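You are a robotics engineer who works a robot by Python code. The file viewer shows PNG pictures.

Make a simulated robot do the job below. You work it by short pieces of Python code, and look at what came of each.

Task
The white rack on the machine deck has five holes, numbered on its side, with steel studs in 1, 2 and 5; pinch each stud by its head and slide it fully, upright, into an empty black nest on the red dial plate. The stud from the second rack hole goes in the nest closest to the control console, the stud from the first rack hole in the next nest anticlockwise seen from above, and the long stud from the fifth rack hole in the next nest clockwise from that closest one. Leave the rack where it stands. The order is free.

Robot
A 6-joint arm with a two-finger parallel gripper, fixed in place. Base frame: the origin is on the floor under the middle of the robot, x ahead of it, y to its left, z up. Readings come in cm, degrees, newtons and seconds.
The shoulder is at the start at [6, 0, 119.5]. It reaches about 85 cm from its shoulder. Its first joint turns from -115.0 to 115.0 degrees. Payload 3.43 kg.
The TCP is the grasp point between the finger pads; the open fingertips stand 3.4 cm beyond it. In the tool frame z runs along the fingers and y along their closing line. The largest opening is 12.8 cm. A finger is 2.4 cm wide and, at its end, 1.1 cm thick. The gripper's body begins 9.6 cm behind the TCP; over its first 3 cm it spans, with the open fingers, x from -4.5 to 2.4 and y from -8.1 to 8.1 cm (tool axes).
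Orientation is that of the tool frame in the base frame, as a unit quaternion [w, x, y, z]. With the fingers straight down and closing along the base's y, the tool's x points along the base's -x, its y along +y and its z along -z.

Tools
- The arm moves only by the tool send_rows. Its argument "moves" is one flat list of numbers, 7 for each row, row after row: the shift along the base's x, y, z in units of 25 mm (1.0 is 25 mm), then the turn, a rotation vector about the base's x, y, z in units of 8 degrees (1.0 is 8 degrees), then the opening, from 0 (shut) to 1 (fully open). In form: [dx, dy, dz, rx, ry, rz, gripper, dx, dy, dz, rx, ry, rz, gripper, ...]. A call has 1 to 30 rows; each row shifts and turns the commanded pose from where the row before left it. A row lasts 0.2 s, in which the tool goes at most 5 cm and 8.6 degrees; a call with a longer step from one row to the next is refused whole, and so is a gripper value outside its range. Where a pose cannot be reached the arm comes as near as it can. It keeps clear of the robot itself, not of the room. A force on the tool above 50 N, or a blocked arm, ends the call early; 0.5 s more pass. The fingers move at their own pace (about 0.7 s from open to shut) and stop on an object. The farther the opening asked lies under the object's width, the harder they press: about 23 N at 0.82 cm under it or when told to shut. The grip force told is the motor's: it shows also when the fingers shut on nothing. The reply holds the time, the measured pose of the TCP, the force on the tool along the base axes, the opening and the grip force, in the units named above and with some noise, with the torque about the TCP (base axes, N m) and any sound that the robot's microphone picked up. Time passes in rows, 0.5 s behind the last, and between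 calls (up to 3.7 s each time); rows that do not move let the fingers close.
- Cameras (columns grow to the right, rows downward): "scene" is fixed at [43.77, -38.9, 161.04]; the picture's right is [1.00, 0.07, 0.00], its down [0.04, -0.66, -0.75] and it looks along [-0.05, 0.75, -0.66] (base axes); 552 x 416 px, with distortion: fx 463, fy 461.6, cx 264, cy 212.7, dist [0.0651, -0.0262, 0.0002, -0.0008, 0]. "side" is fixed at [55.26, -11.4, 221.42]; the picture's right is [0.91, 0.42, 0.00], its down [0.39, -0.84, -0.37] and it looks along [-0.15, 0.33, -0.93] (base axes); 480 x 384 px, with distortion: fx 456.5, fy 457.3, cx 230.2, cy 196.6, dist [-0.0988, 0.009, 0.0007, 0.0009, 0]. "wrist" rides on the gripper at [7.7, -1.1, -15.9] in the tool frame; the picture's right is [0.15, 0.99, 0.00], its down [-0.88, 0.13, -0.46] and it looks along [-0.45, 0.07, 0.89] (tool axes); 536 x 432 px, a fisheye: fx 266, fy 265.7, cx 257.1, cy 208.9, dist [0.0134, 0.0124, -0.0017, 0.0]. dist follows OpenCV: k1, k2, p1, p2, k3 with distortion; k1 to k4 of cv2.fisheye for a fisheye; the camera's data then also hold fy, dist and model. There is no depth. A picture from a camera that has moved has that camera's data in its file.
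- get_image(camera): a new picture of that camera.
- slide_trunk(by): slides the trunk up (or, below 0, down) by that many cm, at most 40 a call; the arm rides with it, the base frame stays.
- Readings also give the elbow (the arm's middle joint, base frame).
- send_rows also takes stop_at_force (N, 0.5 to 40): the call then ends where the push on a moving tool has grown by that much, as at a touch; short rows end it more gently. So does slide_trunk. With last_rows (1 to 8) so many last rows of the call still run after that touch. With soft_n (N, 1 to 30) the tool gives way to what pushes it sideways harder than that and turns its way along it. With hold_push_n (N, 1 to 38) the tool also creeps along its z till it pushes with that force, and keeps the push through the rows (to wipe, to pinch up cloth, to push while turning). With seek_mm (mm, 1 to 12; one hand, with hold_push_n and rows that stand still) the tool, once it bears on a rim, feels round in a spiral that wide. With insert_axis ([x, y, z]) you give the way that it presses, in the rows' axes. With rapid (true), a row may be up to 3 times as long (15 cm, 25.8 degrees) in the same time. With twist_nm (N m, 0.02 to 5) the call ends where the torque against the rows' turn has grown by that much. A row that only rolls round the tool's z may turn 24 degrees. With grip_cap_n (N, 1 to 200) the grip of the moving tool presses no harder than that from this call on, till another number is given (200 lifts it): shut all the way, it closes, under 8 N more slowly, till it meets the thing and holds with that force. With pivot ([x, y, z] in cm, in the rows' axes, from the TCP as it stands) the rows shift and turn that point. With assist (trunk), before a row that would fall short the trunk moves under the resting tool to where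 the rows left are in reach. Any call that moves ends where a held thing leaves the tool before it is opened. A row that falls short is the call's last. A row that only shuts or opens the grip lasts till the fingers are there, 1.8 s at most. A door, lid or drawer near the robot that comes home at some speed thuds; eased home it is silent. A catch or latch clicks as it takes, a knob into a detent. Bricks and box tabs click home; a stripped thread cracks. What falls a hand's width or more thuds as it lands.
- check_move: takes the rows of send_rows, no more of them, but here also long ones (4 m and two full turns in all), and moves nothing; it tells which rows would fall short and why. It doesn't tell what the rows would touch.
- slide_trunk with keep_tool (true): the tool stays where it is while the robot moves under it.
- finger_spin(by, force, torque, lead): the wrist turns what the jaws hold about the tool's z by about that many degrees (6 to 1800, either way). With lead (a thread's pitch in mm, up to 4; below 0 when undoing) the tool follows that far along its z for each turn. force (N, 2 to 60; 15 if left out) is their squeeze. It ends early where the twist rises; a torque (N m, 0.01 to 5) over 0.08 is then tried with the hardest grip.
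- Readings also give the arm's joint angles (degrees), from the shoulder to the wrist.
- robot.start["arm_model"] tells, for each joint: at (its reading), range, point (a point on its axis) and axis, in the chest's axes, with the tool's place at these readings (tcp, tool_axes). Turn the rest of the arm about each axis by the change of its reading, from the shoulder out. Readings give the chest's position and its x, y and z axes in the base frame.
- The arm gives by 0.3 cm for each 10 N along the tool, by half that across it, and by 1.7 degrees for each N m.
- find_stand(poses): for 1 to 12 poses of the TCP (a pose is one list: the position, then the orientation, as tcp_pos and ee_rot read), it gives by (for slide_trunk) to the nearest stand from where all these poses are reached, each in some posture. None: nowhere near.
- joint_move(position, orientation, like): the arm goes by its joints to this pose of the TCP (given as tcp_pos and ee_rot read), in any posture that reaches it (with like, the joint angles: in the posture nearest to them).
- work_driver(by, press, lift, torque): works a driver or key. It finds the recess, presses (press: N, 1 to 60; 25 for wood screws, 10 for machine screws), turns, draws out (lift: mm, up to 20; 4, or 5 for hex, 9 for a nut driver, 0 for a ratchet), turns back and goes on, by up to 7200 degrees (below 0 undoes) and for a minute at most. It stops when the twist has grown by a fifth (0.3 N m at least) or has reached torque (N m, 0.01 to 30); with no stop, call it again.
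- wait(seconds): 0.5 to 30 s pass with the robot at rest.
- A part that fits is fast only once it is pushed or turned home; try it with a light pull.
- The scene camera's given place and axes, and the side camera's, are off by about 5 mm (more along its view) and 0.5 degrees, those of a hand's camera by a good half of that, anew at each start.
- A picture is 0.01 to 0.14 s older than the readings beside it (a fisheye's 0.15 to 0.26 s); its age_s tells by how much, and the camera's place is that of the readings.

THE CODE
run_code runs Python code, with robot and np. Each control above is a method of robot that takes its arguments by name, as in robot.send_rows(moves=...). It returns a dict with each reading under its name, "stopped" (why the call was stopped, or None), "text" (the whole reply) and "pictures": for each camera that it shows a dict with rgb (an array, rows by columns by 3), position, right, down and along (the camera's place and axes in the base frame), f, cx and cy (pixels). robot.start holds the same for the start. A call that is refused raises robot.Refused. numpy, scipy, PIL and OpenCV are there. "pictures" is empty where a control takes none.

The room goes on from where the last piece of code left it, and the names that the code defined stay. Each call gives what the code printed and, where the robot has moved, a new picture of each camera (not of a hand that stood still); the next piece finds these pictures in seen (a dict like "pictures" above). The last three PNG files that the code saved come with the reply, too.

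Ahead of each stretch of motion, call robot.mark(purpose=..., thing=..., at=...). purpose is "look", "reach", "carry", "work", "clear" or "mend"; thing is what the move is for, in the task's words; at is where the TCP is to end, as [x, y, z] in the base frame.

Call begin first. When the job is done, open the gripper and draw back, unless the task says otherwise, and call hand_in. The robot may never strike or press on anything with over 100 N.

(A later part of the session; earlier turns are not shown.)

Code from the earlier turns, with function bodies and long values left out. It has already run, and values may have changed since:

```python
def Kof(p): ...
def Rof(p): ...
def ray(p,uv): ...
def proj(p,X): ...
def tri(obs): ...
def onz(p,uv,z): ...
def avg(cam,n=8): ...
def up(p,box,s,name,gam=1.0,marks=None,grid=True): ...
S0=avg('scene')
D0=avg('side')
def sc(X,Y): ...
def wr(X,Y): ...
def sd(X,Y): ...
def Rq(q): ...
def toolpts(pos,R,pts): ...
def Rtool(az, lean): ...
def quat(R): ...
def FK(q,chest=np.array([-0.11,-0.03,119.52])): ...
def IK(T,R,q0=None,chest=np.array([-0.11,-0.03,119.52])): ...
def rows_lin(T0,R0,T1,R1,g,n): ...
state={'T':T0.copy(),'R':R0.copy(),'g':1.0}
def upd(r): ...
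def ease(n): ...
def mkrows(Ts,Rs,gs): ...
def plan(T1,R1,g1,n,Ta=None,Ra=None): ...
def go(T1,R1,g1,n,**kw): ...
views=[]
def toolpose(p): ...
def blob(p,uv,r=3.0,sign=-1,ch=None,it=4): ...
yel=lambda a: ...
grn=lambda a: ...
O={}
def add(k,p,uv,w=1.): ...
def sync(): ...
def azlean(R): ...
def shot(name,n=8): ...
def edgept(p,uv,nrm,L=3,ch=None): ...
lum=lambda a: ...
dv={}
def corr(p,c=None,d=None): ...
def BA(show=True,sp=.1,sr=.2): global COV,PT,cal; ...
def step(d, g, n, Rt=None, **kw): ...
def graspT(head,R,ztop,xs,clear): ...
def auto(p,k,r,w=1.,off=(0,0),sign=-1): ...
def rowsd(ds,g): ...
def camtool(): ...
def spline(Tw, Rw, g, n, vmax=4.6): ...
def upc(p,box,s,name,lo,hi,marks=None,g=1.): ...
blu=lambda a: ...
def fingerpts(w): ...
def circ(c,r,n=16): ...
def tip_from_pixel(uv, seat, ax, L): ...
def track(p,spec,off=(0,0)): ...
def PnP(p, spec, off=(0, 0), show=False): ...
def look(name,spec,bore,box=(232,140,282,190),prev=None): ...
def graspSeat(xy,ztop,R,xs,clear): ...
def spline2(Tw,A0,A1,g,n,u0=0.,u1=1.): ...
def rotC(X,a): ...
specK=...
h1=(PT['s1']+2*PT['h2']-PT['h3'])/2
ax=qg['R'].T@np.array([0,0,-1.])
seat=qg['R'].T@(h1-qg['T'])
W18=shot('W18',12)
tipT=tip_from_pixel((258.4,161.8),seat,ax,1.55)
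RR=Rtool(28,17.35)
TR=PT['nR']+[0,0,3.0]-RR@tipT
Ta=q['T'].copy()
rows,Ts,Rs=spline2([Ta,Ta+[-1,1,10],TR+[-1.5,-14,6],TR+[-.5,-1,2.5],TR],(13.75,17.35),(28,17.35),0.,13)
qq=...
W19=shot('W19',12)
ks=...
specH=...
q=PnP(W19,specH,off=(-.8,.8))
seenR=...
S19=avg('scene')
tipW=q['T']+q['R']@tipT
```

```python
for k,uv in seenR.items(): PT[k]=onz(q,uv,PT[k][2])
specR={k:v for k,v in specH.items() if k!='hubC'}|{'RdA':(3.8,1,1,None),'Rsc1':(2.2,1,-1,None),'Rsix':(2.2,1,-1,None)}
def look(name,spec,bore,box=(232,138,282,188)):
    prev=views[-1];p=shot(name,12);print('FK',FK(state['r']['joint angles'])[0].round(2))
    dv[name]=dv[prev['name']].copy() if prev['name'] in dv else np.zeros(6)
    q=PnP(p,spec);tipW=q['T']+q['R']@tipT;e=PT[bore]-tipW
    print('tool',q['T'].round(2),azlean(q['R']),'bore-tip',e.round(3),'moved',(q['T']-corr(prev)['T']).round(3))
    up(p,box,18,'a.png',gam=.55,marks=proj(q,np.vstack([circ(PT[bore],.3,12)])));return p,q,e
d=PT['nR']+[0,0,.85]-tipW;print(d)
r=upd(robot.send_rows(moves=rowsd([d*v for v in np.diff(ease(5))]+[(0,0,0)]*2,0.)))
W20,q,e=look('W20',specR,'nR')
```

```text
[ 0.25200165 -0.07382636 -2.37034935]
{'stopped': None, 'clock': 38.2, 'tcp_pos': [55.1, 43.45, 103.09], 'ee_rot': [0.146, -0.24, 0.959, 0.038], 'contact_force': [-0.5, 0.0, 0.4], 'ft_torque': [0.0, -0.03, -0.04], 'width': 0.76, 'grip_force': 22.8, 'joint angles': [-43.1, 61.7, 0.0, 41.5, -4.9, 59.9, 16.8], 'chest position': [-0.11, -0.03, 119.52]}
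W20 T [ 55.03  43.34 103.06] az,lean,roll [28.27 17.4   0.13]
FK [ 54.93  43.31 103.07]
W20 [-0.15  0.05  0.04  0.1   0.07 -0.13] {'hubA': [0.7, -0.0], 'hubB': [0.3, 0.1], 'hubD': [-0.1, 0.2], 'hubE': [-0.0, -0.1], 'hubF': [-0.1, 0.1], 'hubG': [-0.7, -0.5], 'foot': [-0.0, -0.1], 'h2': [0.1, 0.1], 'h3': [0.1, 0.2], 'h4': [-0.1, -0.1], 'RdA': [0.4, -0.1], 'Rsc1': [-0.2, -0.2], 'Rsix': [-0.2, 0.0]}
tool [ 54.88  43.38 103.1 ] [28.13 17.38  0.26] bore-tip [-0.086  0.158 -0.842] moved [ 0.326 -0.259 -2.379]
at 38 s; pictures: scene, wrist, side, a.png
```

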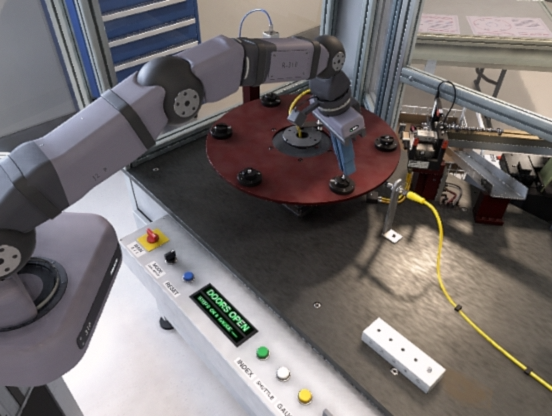

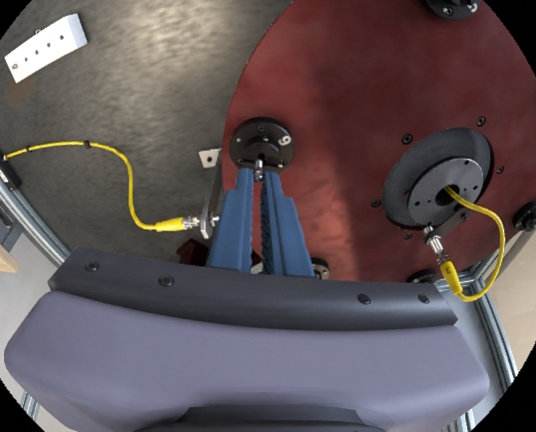

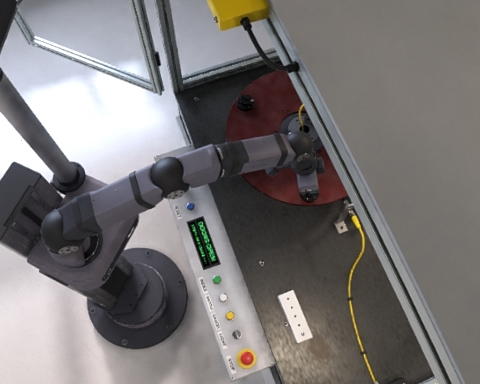

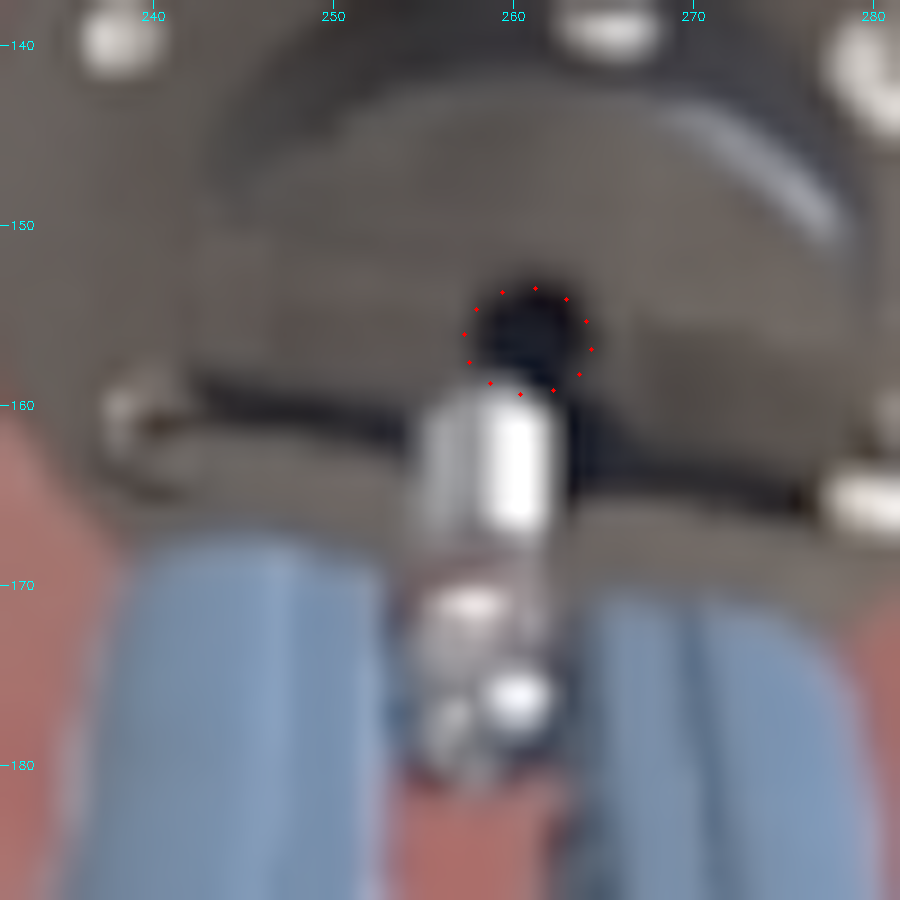

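```python
d=np.array([e[0]*.65,e[1]*.65,-.55])
r=upd(robot.send_rows(moves=rowsd([d*.35,d*.4,d*.25]+[(0,0,0)]*2,0.)))
W21,q,e=look('W21',specR,'nR')
```

```text
{'stopped': None, 'clock': 39.3, 'tcp_pos': [55.09, 43.45, 102.45], 'ee_rot': [0.146, -0.24, 0.959, 0.038], 'contact_force': [0.1, -0.4, 0.7], 'ft_torque': [-0.03, 0.01, -0.01], 'width': 0.76, 'grip_force': 23.4, 'joint angles': [-43.2, 62.6, 0.0, 40.8, -4.9, 59.8, 16.9], 'chest position': [-0.1, -0.02, 119.52]}
W21 T [ 55.09  43.53 102.56] az,lean,roll [28.15 17.33  0.22]
FK [ 54.94  43.48 102.52]
W21 [-0.15 -0.03  0.04  0.07 -0.04 -0.  ] {'hubA': [0.6, -0.0], 'hubB': [0.3, 0.3], 'hubD': [-0.0, 0.1], 'hubE': [0.1, -0.2], 'hubF': [-0.1, -0.0], 'hubG': [-0.4, -0.2], 'foot': [-0.1, 0.1], 'h2': [0.3, 0.1], 'h3': [-0.0, -0.0], 'h4': [-0.1, 0.1], 'RdA': [0.1, -0.1], 'Rsc1': [-0.1, 0.0], 'Rsix': [-0.2, -0.1]}
tool [ 54.94  43.51 102.6 ] [28.14 17.4   0.26] bore-tip [-0.149  0.033 -0.344] moved [ 0.061  0.124 -0.498]
at 39 s; pictures: scene, wrist, side, a.png
```

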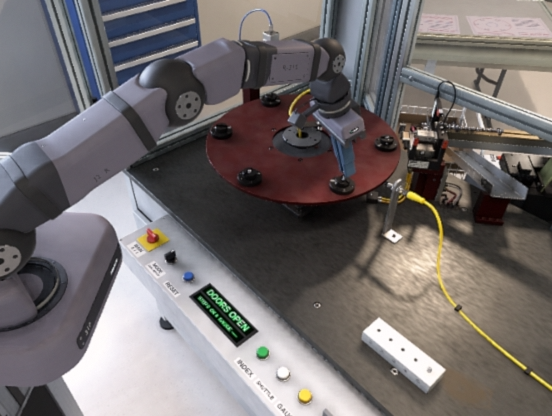

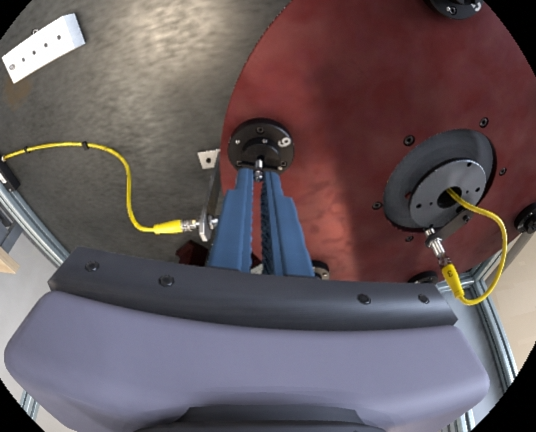

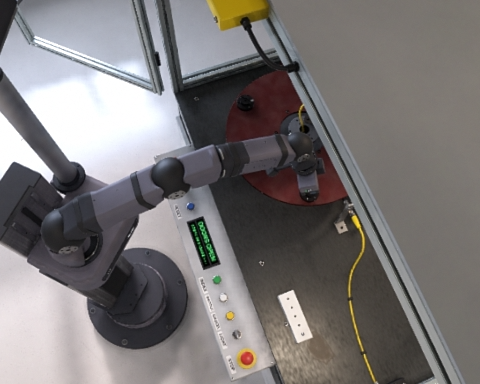

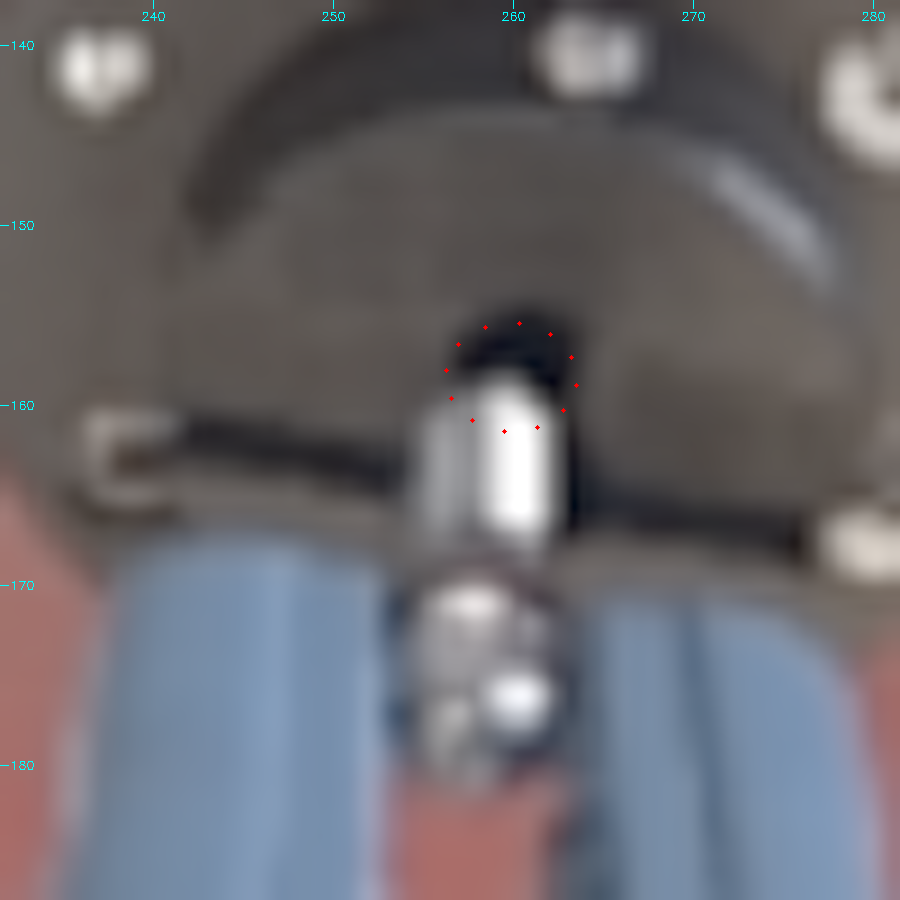

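```python
d=np.array([e[0]*.8,e[1]*.8,-.2])
r=upd(robot.send_rows(moves=rowsd([d*.5,d*.5]+[(0,0,0)]*2,0.),stop_at_force=3))
W22,q,e=look('W22',specR,'nR')
```

```text
{'stopped': None, 'clock': 40.3, 'tcp_pos': [54.92, 43.63, 102.37], 'ee_rot': [0.147, -0.24, 0.959, 0.039], 'contact_force': [0.4, 0.7, -0.7], 'ft_torque': [0.01, 0.02, -0.01], 'width': 0.76, 'grip_force': 23.4, 'joint angles': [-43.3, 62.3, 0.0, 41.7, -5.0, 59.2, 17.1], 'chest position': [-0.11, -0.03, 119.52]}
W22 T [ 54.97  43.61 102.44] az,lean,roll [28.21 17.5   0.14]
FK [ 54.81  43.48 102.35]
W22 [-0.15 -0.05 -0.01  0.09  0.13 -0.05] {'hubA': [0.6, -0.1], 'hubB': [0.4, -0.1], 'hubD': [-0.1, 0.1], 'hubE': [-0.1, -0.0], 'hubF': [-0.1, 0.1], 'hubG': [-0.3, -0.0], 'foot': [-0.0, -0.1], 'h2': [0.2, 0.1], 'h3': [0.1, 0.3], 'h4': [-0.1, -0.0], 'RdA': [0.0, 0.1], 'Rsc1': [0.2, -0.1], 'Rsix': [-0.4, 0.0]}
tool [ 54.82  43.56 102.43] [28.16 17.43  0.28] bore-tip [-0.026 -0.023 -0.18 ] moved [-0.125  0.053 -0.164]
at 40 s; pictures: scene, wrist, side, a.png
```

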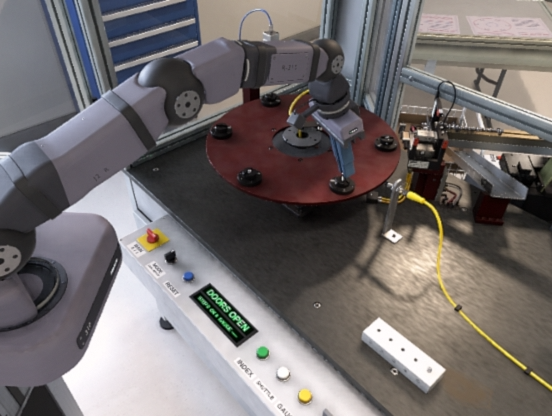

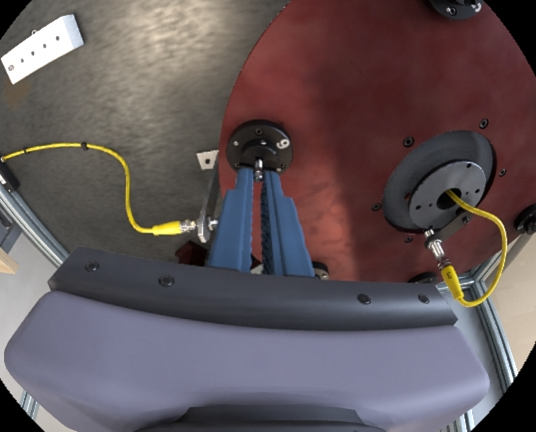

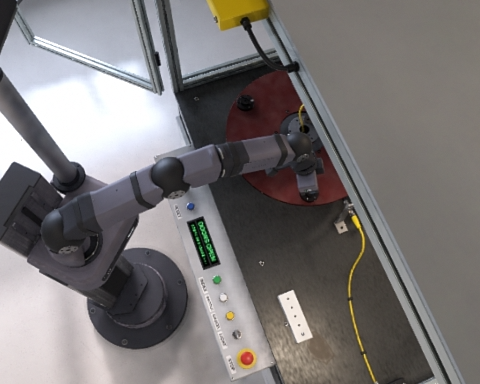

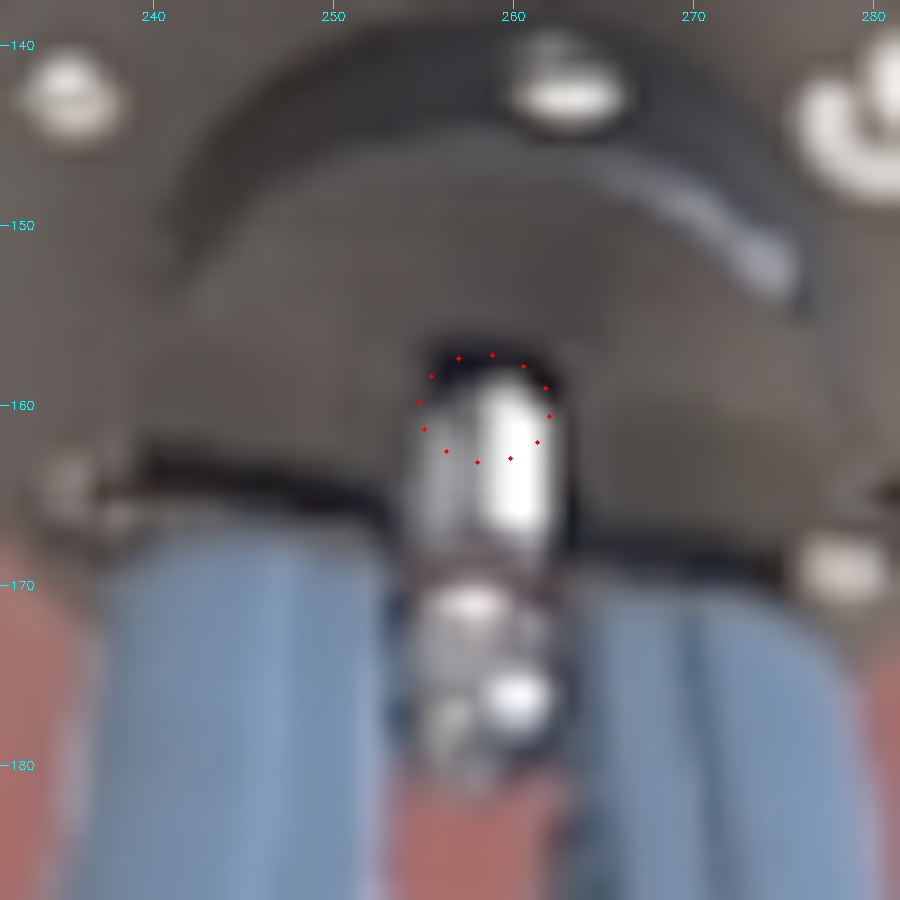

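```python
ds=[(-.015,-.015,-.06)]+[(0,0,-.08)]*4+[(0,0,-.15)]*6+[(0,0,-.08)]*8
print(np.sum(ds,0))
r=upd(robot.send_rows(moves=rowsd(ds,0.),stop_at_force=4))
W23,q,e=look('W23',specR,'nR')
```

```text
[-0.015 -0.015 -1.92 ]
{'stopped': "stopped in row 18: the force on the tool changed by as much as was asked; the commanded pose now lies on the row's line, as far along as the tool got", 'clock': 44.5, 'tcp_pos': [54.91, 43.54, 100.87], 'ee_rot': [0.146, -0.24, 0.959, 0.038], 'contact_force': [-0.3, 0.4, 0.0], 'ft_torque': [0.0, 0.0, 0.0], 'width': 0.76, 'grip_force': 23.1, 'joint angles': [-43.3, 63.3, 0.0, 42.6, -5.1, 57.3, 17.3], 'chest position': [-0.12, -0.04, 119.52]}
W23 T [ 54.8   43.54 100.8 ] az,lean,roll [28.21 17.21  0.26]
FK [ 54.84  43.51 100.86]
W23 [-0.05  0.05  0.07 -0.   -0.08 -0.07] {'hubA': [0.6, 0.1], 'hubB': [0.6, 0.0], 'hubD': [-0.2, 0.1], 'hubE': [-0.0, -0.2], 'hubF': [-0.2, 0.1], 'hubG': [-0.3, -0.4], 'foot': [-0.1, 0.0], 'h2': [0.2, -0.0], 'h3': [-0.0, 0.3], 'h4': [-0.0, 0.1], 'RdA': [0.3, 0.2], 'Rsc1': [-0.1, -0.7], 'Rsix': [-0.2, -0.0]}
tool [ 54.75  43.59 100.88] [28.14 17.28  0.22] bore-tip [ 0.05  -0.044  1.38 ] moved [-0.066  0.033 -1.559]
at 44 s; pictures: scene, wrist, side, a.png
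```

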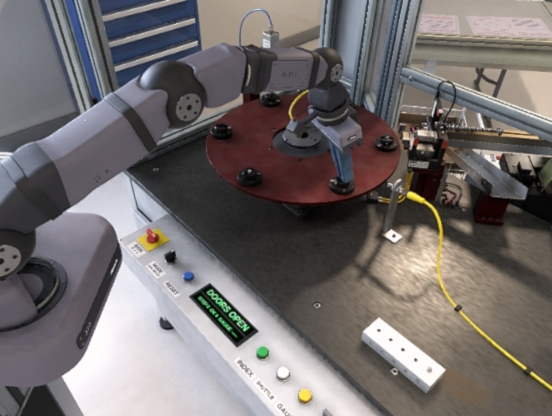

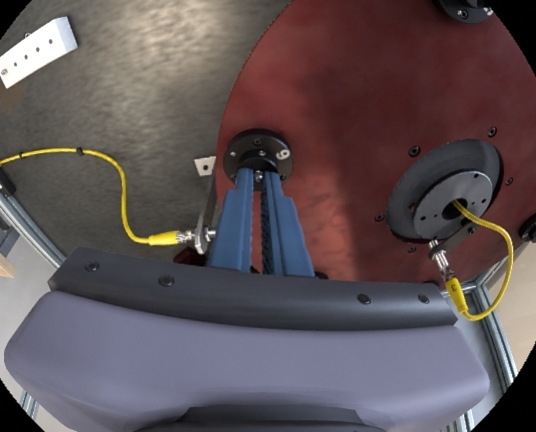

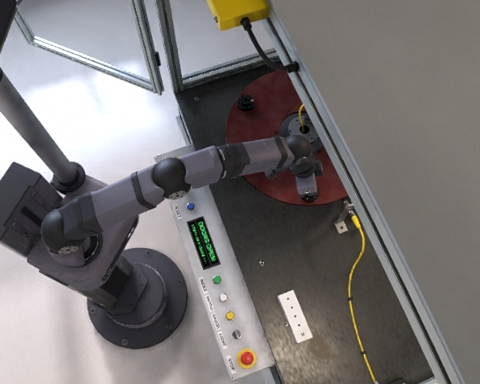

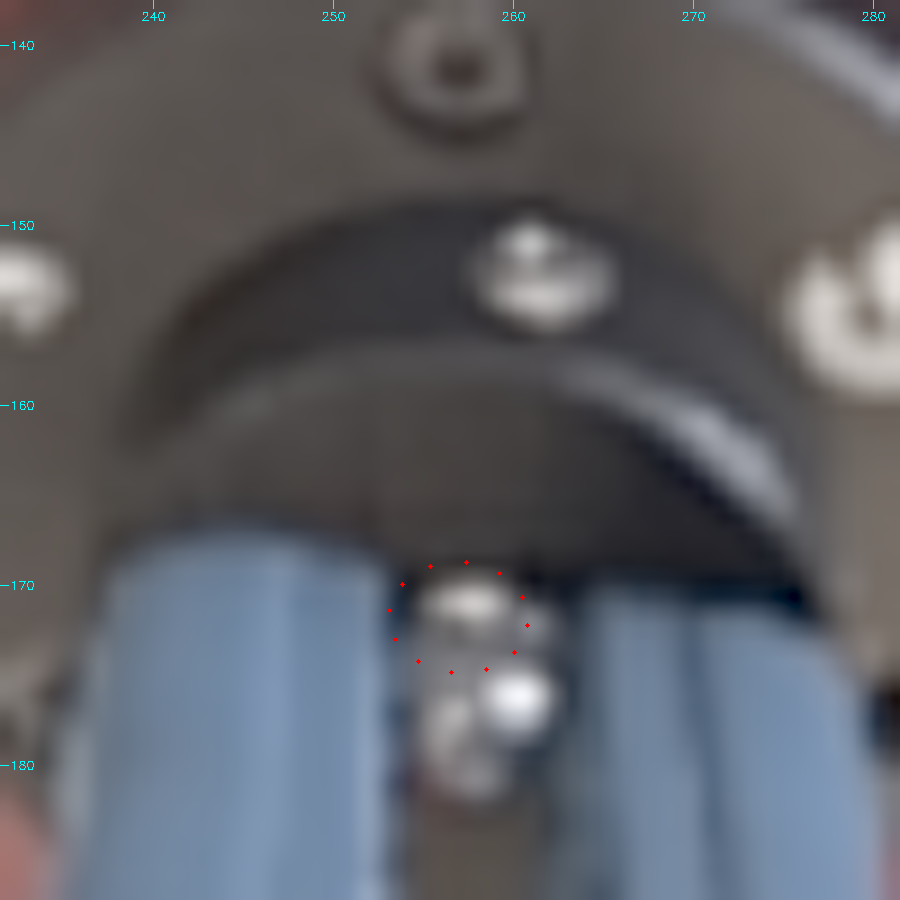

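```python
robot.mark(purpose='clear',thing='stud in the next nest anticlockwise',at=[54.6,43.3,105.5])
r=upd(robot.send_rows(moves=rowsd([(0,0,0),(0,0,.03),(0,0,.07),(0,0,0)],.16)));state['g']=.16
W24,q,e=look('W24',specR,'nR')
up(W24,(232,145,282,195),18,'b.png',gam=.6,marks=proj(q,np.vstack([circ(PT['nR']+[0,0,.55],.3,12),circ(PT['nR'],.47,12)])))
```

```text
{'stopped': None, 'clock': 45.6, 'tcp_pos': [54.97, 43.43, 100.73], 'ee_rot': [0.146, -0.24, 0.959, 0.038], 'contact_force': [0.4, 0.1, -0.4], 'ft_torque': [0.01, -0.03, -0.04], 'width': 2.07, 'grip_force': 0.1, 'joint angles': [-43.3, 63.0, 0.0, 43.2, -5.1, 57.0, 17.3], 'chest position': [-0.11, -0.04, 119.52]}
W24 T [ 54.89  43.39 100.95] az,lean,roll [28.23 17.38  0.12]
FK [ 54.77  43.46 100.85]
W24 [-0.14  0.13 -0.07  0.13  0.07 -0.1 ] {'hubA': [0.5, -0.0], 'hubB': [0.2, 0.1], 'hubD': [-0.1, 0.1], 'hubE': [0.0, -0.2], 'hubF': [-0.2, 0.1], 'hubG': [-0.1, 0.0], 'foot': [-0.1, -0.0], 'h2': [0.2, -0.0], 'h3': [-0.0, 0.3], 'h4': [-0.0, 0.0], 'RdA': [0.1, 0.2], 'Rsc1': [0.0, -0.3], 'Rsix': [-0.1, -0.1]}
tool [ 54.75  43.53 100.88] [28.14 17.37  0.26] bore-tip [0.04  0.013 1.371] moved [ 0.004 -0.065  0.009]
at 46 s; pictures: scene, wrist, side, a.png, b.png
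```

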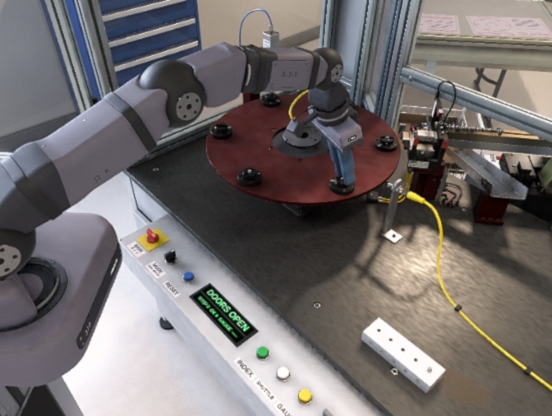

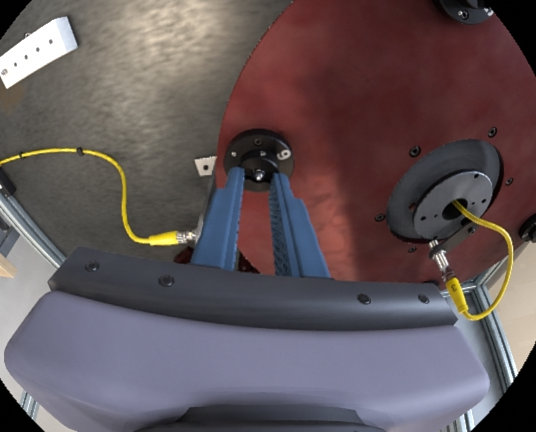

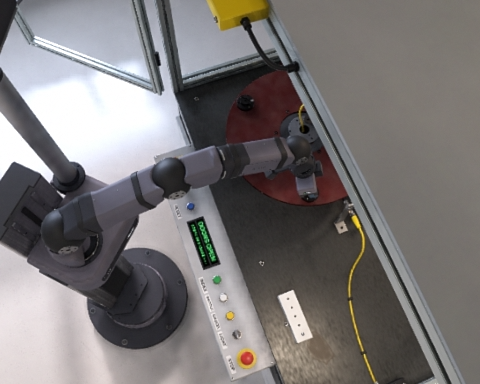

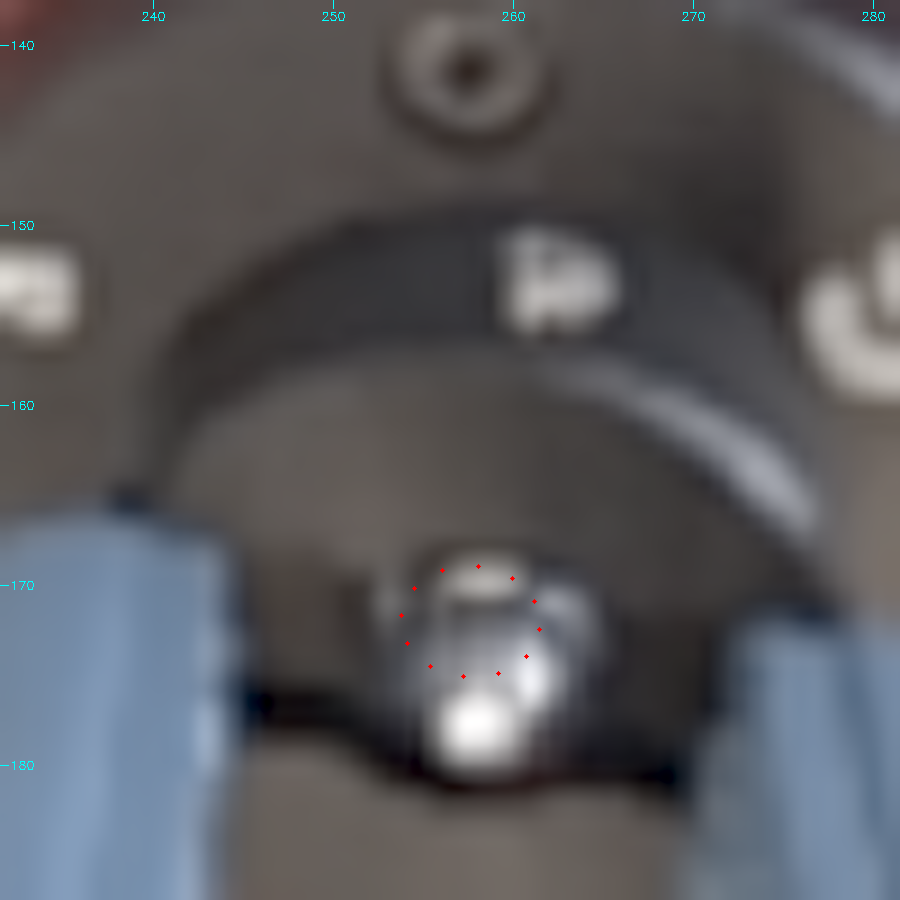

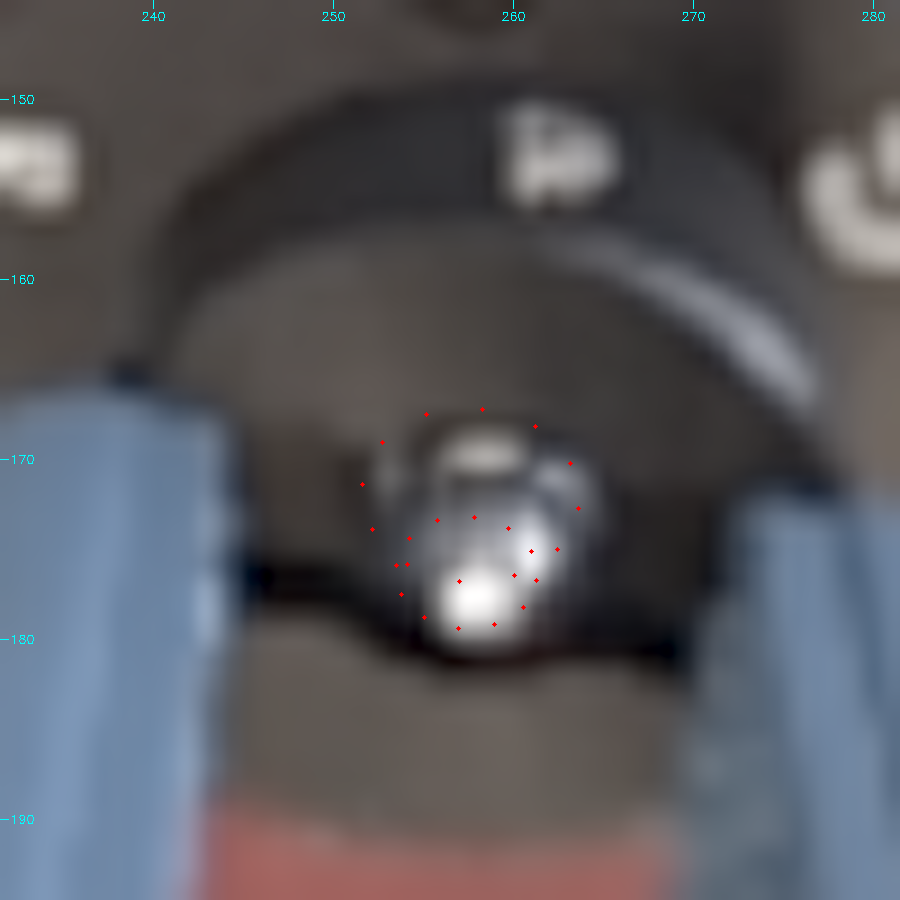

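```python
up(D0,(140,0,320,130),6,'a.png',gam=.7)
up(S19,(60,0,350,200),4,'b.png',gam=.7)
for uv in[(183,90),(230,78),(270,68),(178,92)]: print('side',uv,onz(corr(D0),uv,80).round(1),onz(corr(D0),uv,84).round(1))
for uv in[(130,170),(170,150),(205,132),(322,82)]: print('scene',uv,onz(corr(S0),uv,80).round(1),onz(corr(S0),uv,84).round(1))
```

```text
side (183, 90) [-2. 69. 80.] [-0.4 66.7 84. ]
side (230, 78) [11.6 81.1 80. ] [12.8 78.5 84. ]
side (270, 68) [23.4 91.6 80. ] [24.3 88.7 84. ]
side (178, 92) [-3.3 67.5 80. ] [-1.6 65.2 84. ]
scene (130, 170) [-3.2 66.7 80. ] [-0.9 61.5 84. ]
scene (170, 150) [ 6.1 77.6 80. ] [ 7.9 71.8 84. ]
scene (205, 132) [15.2 88.5 80. ] [16.6 82.2 84. ]
scene (322, 82) [ 53.8 125.9  80. ] [ 53.3 117.8  84. ]
at 46 s; pictures: a.png, b.png
```

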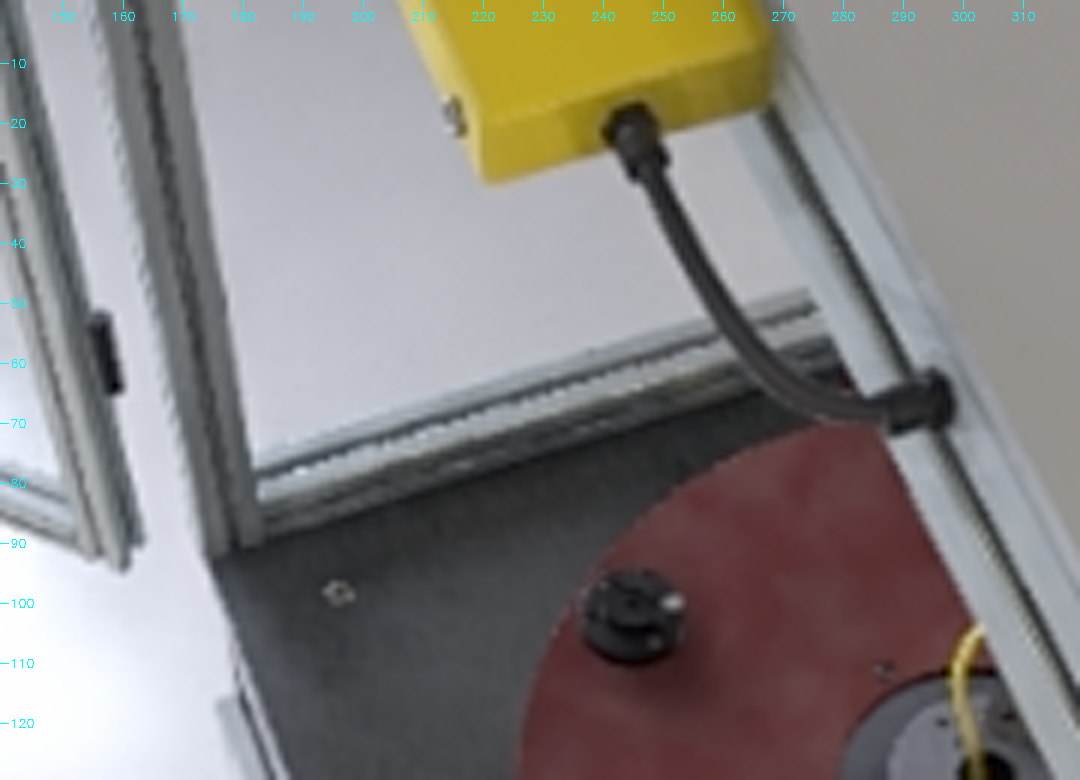

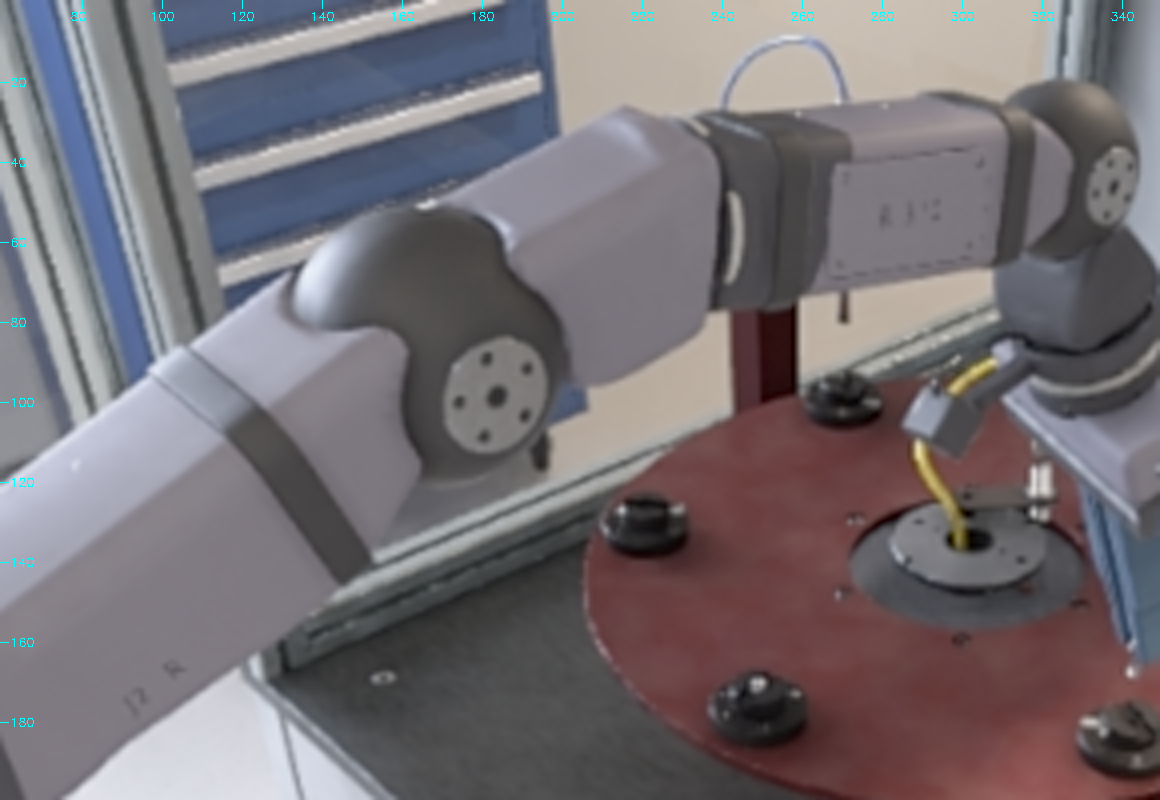

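```python
def graspSeat(xy,ztop,R,xs,clear):
    low=(R@np.array([1.2,0,3.4]))[2]-0.06
    Tz=ztop+clear-low;zt=(ztop-Tz-R[2,0]*xs)/R[2,2]
    return np.array([xy[0],xy[1],ztop])-R@np.array([xs,0,zt])
h5=(PT['s5']+PT['h4']+(PT['h4']-PT['h2'])/2)/2;h5[2]=PT['h3'][2];print(h5,PT['s5'])
R5=Rtool(6,19.5);G5=graspSeat(h5,h5[2],R5,.85,0);print(G5)
Ta=q['T'].copy();Tb=G5+[0,0,1.6]
rows,Ts,Rs=spline2([Ta,Ta+[-.5,-.5,9],Ta+[0,-9,6],Tb+[-5,9,16],Tb+[0,0,9],Tb],(28.14,17.37),(6,19.5),.16,16,.04,.92)
print(np.abs(np.array(rows).reshape(-1,7)).max(0));cm=robot.check_move(moves=rows)['text'];print(cm)
qq=state['r']['joint angles']
for T,R in zip(Ts,Rs): qq,e=IK(T,R,qq);print(T.round(1),qq.round(0),round(e,2))
assert 'every row' in cm
robot.mark(purpose='reach',thing='long stud in the fifth rack hole',at=[float(v) for v in G5])
r=upd(robot.send_rows(moves=rows+rowsd([(0,0,0)]*2,.16)))
W25=shot('W25',10);print('FK',FK(state['r']['joint angles'])[0].round(2),'target',Tb)
PT['h1']=h1
ks=['h1','h2','h3','h4','s5','bolt','bolt2','foot','scr2']
print({k:proj(corr(W25),PT[k])[0].round(1).tolist() for k in ks})
up(W25,(200,85,380,200),6,'a.png',marks=proj(corr(W25),[PT[k] for k in ks]))
```

```text
[69.78743618  6.70102956 82.80271823] [69.79559952  6.72107879 83.06375094]
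[69.39328956  6.65960308 86.46826753]
[0.65303569 1.47237312 0.94743852 0.00857298 0.02404962 0.25943751
 0.16      ]
every row is in reach
[ 54.8  43.5 100.9] [-43.  63.   0.  43.  -5.  57.  18.] 0.0
[ 54.7  43.3 102.3] [-43.  62.   0.  43.  -5.  59.  17.] 0.0
[ 54.7  42.5 104.3] [-43.  59.   0.  45.  -5.  60.  18.] 0.0
[ 55.   40.3 105.8] [-41.  54.   0.  51.  -5.  58.  17.] 0.0
[ 55.8  37.2 106.3] [-38.  50.   0.  58.  -5.  55.  16.] 0.0
[ 57.   33.8 106.1] [-35.  47.   0.  63.  -5.  52.  15.] 0.0
[ 58.3  30.2 105.5] [-31.  45.   0.  68.  -4.  49.  13.] 0.0
[ 59.8  26.5 104.6] [-27.  45.   0.  70.  -4.  47.  11.] 0.0
[ 61.4  22.9 103.5] [-23.  45.   0.  72.  -3.  45.   9.] 0.0
[ 63.   19.3 102. ] [-19.  47.   0.  72.  -2.  43.   6.] 0.0
[ 64.6  15.9 100.4] [-16.  49.   0.  71.  -2.  41.   4.] 0.0
[66.1 12.9 98.5] [-12.  52.   0.  69.  -1.  40.   2.] 0.0
[67.4 10.4 96.3] [-10.  56.   0.  66.  -1.  39.   1.] 0.0
[68.4  8.4 94. ] [-8. 60.  0. 63. -0. 37.  1.] 0.0
[69.1  7.3 91.6] [-7. 64.  0. 60. -0. 36.  1.] 0.0
[69.3  6.8 89.5] [-6. 67.  0. 58. -0. 35.  0.] 0.0
[69.4  6.7 88.1] [-6. 69.  0. 57. -0. 34.  0.] 0.0
{'stopped': None, 'clock': 49.3, 'tcp_pos': [69.43, 6.76, 88.29], 'ee_rot': [0.168, -0.048, 0.985, 0.011], 'contact_force': [0.0, 0.2, 0.0], 'ft_torque': [-0.03, 0.01, -0.01], 'width': 2.07, 'grip_force': 0.2, 'joint angles': [-6.0, 68.7, 0.0, 57.5, 0.2, 34.4, 0.3], 'chest position': [-0.12, -0.04, 119.52]}
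W25 T [69.21  6.68 88.28] az,lean,roll [ 5.62 19.37  0.26]
FK [69.33  6.68 88.31] target [69.39328956  6.65960308 88.06826753]
{'h1': [386.5, 104.7], 'h2': [353.0, 118.3], 'h3': [319.8, 132.9], 'h4': [287.7, 147.3], 's5': [257.9, 163.3], 'bolt': [287.9, 92.2], 'bolt2': [496.3, 11.3], 'foot': [503.9, 216.6], 'scr2': [158.0, 62.4]}
at 49 s; pictures: scene, wrist, side, a.png
```

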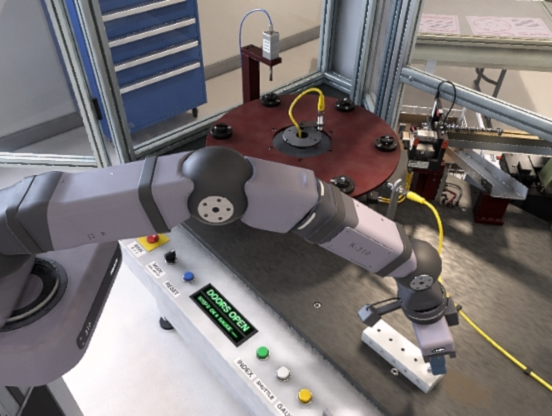

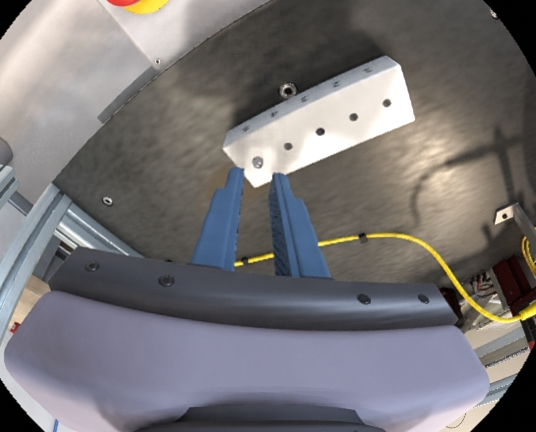

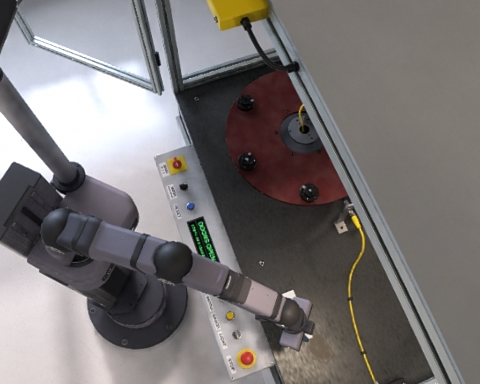

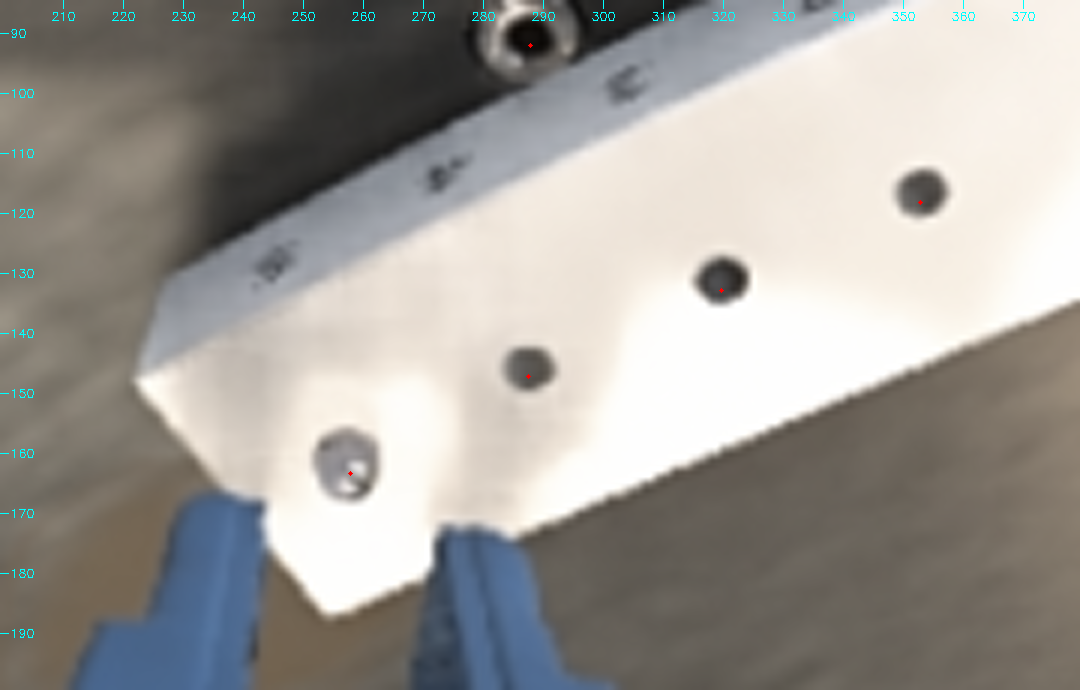

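```python
specK2={'h1':(5.5,.7,-1,None),'h2':(5.5,1,-1,None),'h3':(5.5,1,-1,None),'h4':(5.5,1,-1,None),'bolt':(4.5,1,-1,None),'foot':(3.8,.7,-1,None),'scr2':(2.2,.6,-1,None)}
q=PnP(W25,specK2,off=(0,-1.5))
s5m=onz(q,(257.2,161.8),h5[2]+.24);print(s5m,h5)
h5[:2]=(h5[:2]+s5m[:2])/2
G5=graspSeat(h5,h5[2],q['R'],.85,0);d=G5-q['T'];print(q['T'],azlean(q['R']),d)
ds=[(d[0]*.3,d[1]*.3,-.3),(d[0]*.4,d[1]*.4,-.48),(d[0]*.3,d[1]*.3,-.42),(0,0,-.25),(0,0,-.14)]+[(0,0,-.07)]*9
r=upd(robot.send_rows(moves=rowsd(ds,.16),stop_at_force=2.5))
W26=shot('W26',10);print('FK',FK(state['r']['joint angles'])[0].round(2))
dv['W26']=dv['W25'].copy();q=PnP(W26,specK2)
print(q['T'],azlean(q['R']),'seat in tool',q['R'].T@(h5-q['T']),graspSeat(h5,h5[2],q['R'],.85,0)-q['T'])
up(W26,(225,145,290,200),15,'a.png',marks=proj(q,[h5+[0,0,.24]]))
```

```text
W25 [ 0.14  0.03 -0.01  0.08  0.11 -0.05] {'h1': [0.4, 0.3], 'h2': [-0.0, 0.0], 'h3': [-0.1, 0.2], 'h4': [-0.1, -0.1], 'bolt': [-0.1, -0.2], 'foot': [0.0, -0.2], 'scr2': [0.5, -0.0]}
[69.79295957  6.66507952 83.04271823] [69.78743618  6.70102956 82.80271823]
[69.35271782  6.7048742  88.26635297] [ 5.57 19.27  0.35] [ 0.06017064 -0.08084434 -1.7981644 ]
{'stopped': "stopped in row 9: the force on the tool changed by as much as was asked; the commanded pose now lies on the row's line, as far along as the tool got", 'clock': 51.6, 'tcp_pos': [69.57, 6.64, 86.5], 'ee_rot': [0.168, -0.048, 0.985, 0.01], 'contact_force': [-0.4, -0.5, 0.0], 'ft_torque': [0.01, 0.01, -0.01], 'width': 2.07, 'grip_force': 0.1, 'joint angles': [-5.9, 71.7, 0.0, 55.3, 0.2, 33.6, 0.1], 'chest position': [-0.12, -0.03, 119.52]}
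W26 T [69.43  6.64 86.51] az,lean,roll [ 5.7  19.41  0.22]
FK [69.49  6.59 86.41]
W26 [ 0.17 -0.04 -0.04  0.02  0.14 -0.1 ] {'h1': [0.3, 0.3], 'h2': [-0.1, -0.0], 'h3': [0.0, 0.3], 'h4': [-0.3, -0.1], 'bolt': [0.0, -0.2], 'foot': [0.0, -0.2], 'scr2': [0.3, -0.0]}
[69.5978069   6.60105403 86.46925811] [ 5.6  19.27  0.25] seat in tool [1.02187336 0.04663062 3.52715941] [-0.18532199  0.02869907 -0.00103958]
at 52 s; pictures: scene, wrist, side, a.png
```

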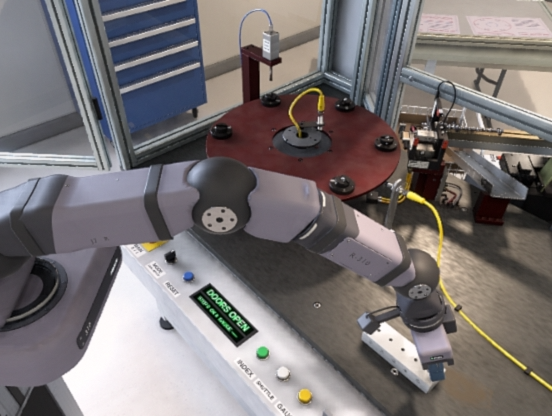

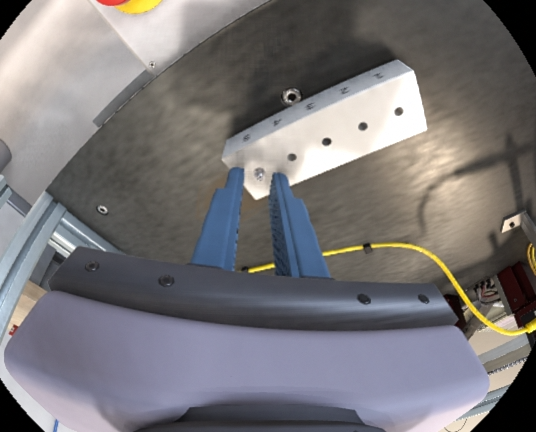

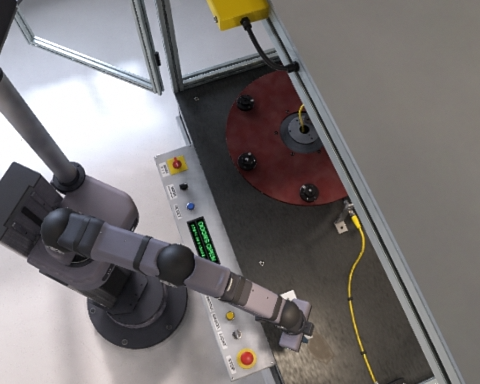

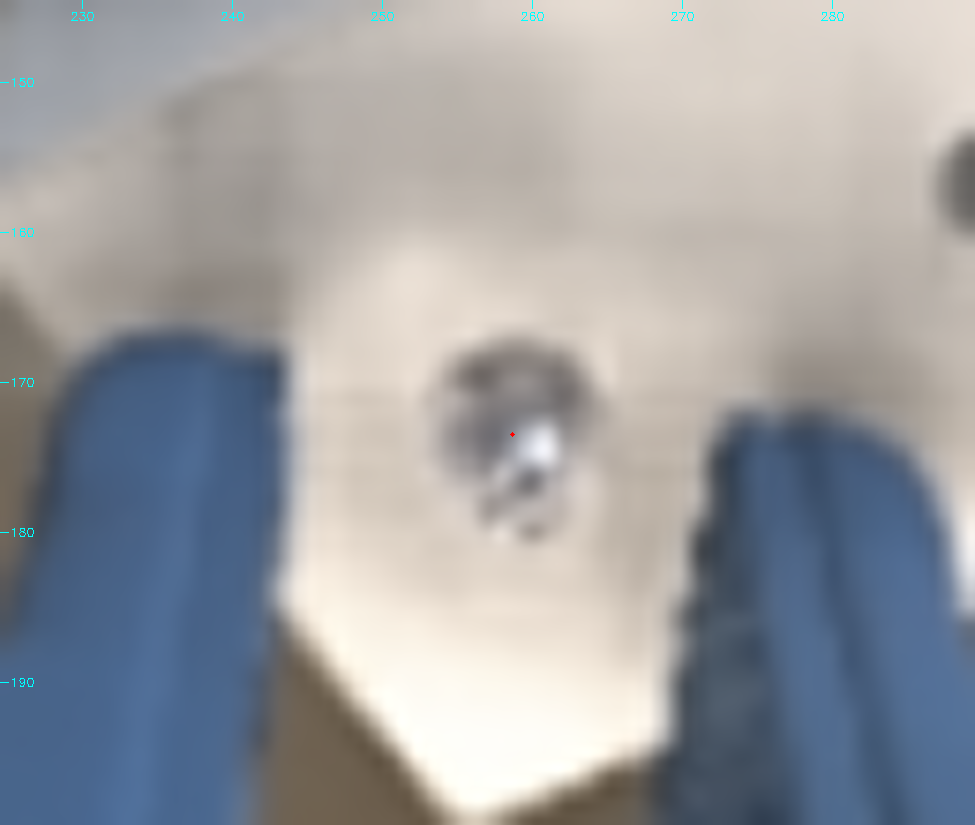

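```python
r=upd(robot.send_rows(moves=rowsd([(-.14,.035,.02),(0,0,0),(0,0,0)],.16)))
W27=shot('W27',10);dv['W27']=dv['W26'].copy();q=PnP(W27,specK2)
s=q['R'].T@(h5-q['T']);print(q['T'],azlean(q['R']),'seat in tool',s,graspSeat(h5,h5[2],q['R'],.85,0)-q['T'])
up(W27,(225,145,290,200),15,'a.png',marks=proj(q,[h5+[0,0,.24]]))
if .74<s[0]<.94 and abs(s[1])<.08 and abs((graspSeat(h5,h5[2],q['R'],.85,0)-q['T'])[2])<.08:
    qg=q;ax=qg['R'].T@np.array([0,0,-1.]);seat=s.copy();seat[1]=0
    r=upd(robot.send_rows(moves=rowsd([(0,0,0)]*3,0.)));state['g']=0.
    W28=shot('W28',6);up(W28,(225,145,290,200),15,'b.png')
```

```text
{'stopped': None, 'clock': 52.3, 'tcp_pos': [69.52, 6.76, 86.41], 'ee_rot': [0.168, -0.048, 0.985, 0.01], 'contact_force': [-0.2, -0.2, -0.2], 'ft_torque': [0.0, -0.02, 0.01], 'width': 2.07, 'grip_force': 0.1, 'joint angles': [-5.9, 71.2, 0.0, 56.2, 0.2, 33.1, 0.1], 'chest position': [-0.11, -0.03, 119.52]}
W27 T [69.33  6.58 86.47] az,lean,roll [ 5.63 19.37  0.25]
W27 [ 0.15 -0.    0.01  0.05  0.12 -0.04] {'h1': [0.3, 0.3], 'h2': [-0.0, -0.0], 'h3': [-0.1, 0.3], 'h4': [-0.0, -0.1], 'bolt': [-0.0, -0.3], 'foot': [0.0, -0.2], 'scr2': [0.3, 0.0]}
[69.48417696  6.57874706 86.47049779] [ 5.59 19.25  0.31] seat in tool [0.9124902  0.05418349 3.56672982] [-0.07025812  0.04757632 -0.00229976]
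{'stopped': None, 'clock': 53.3, 'tcp_pos': [69.51, 6.77, 86.41], 'ee_rot': [0.168, -0.048, 0.985, 0.011], 'contact_force': [-0.3, 0.3, 0.6], 'ft_torque': [0.02, 0.07, -0.04], 'width': 0.75, 'grip_force': 23.4, 'joint angles': [-5.9, 71.2, 0.0, 56.2, 0.3, 33.2, 0.1], 'chest position': [-0.11, -0.03, 119.52]}
W28 T [69.33  6.6  86.47] az,lean,roll [ 5.64 19.35  0.28]
at 53 s; pictures: scene, wrist, side, a.png, b.png
```

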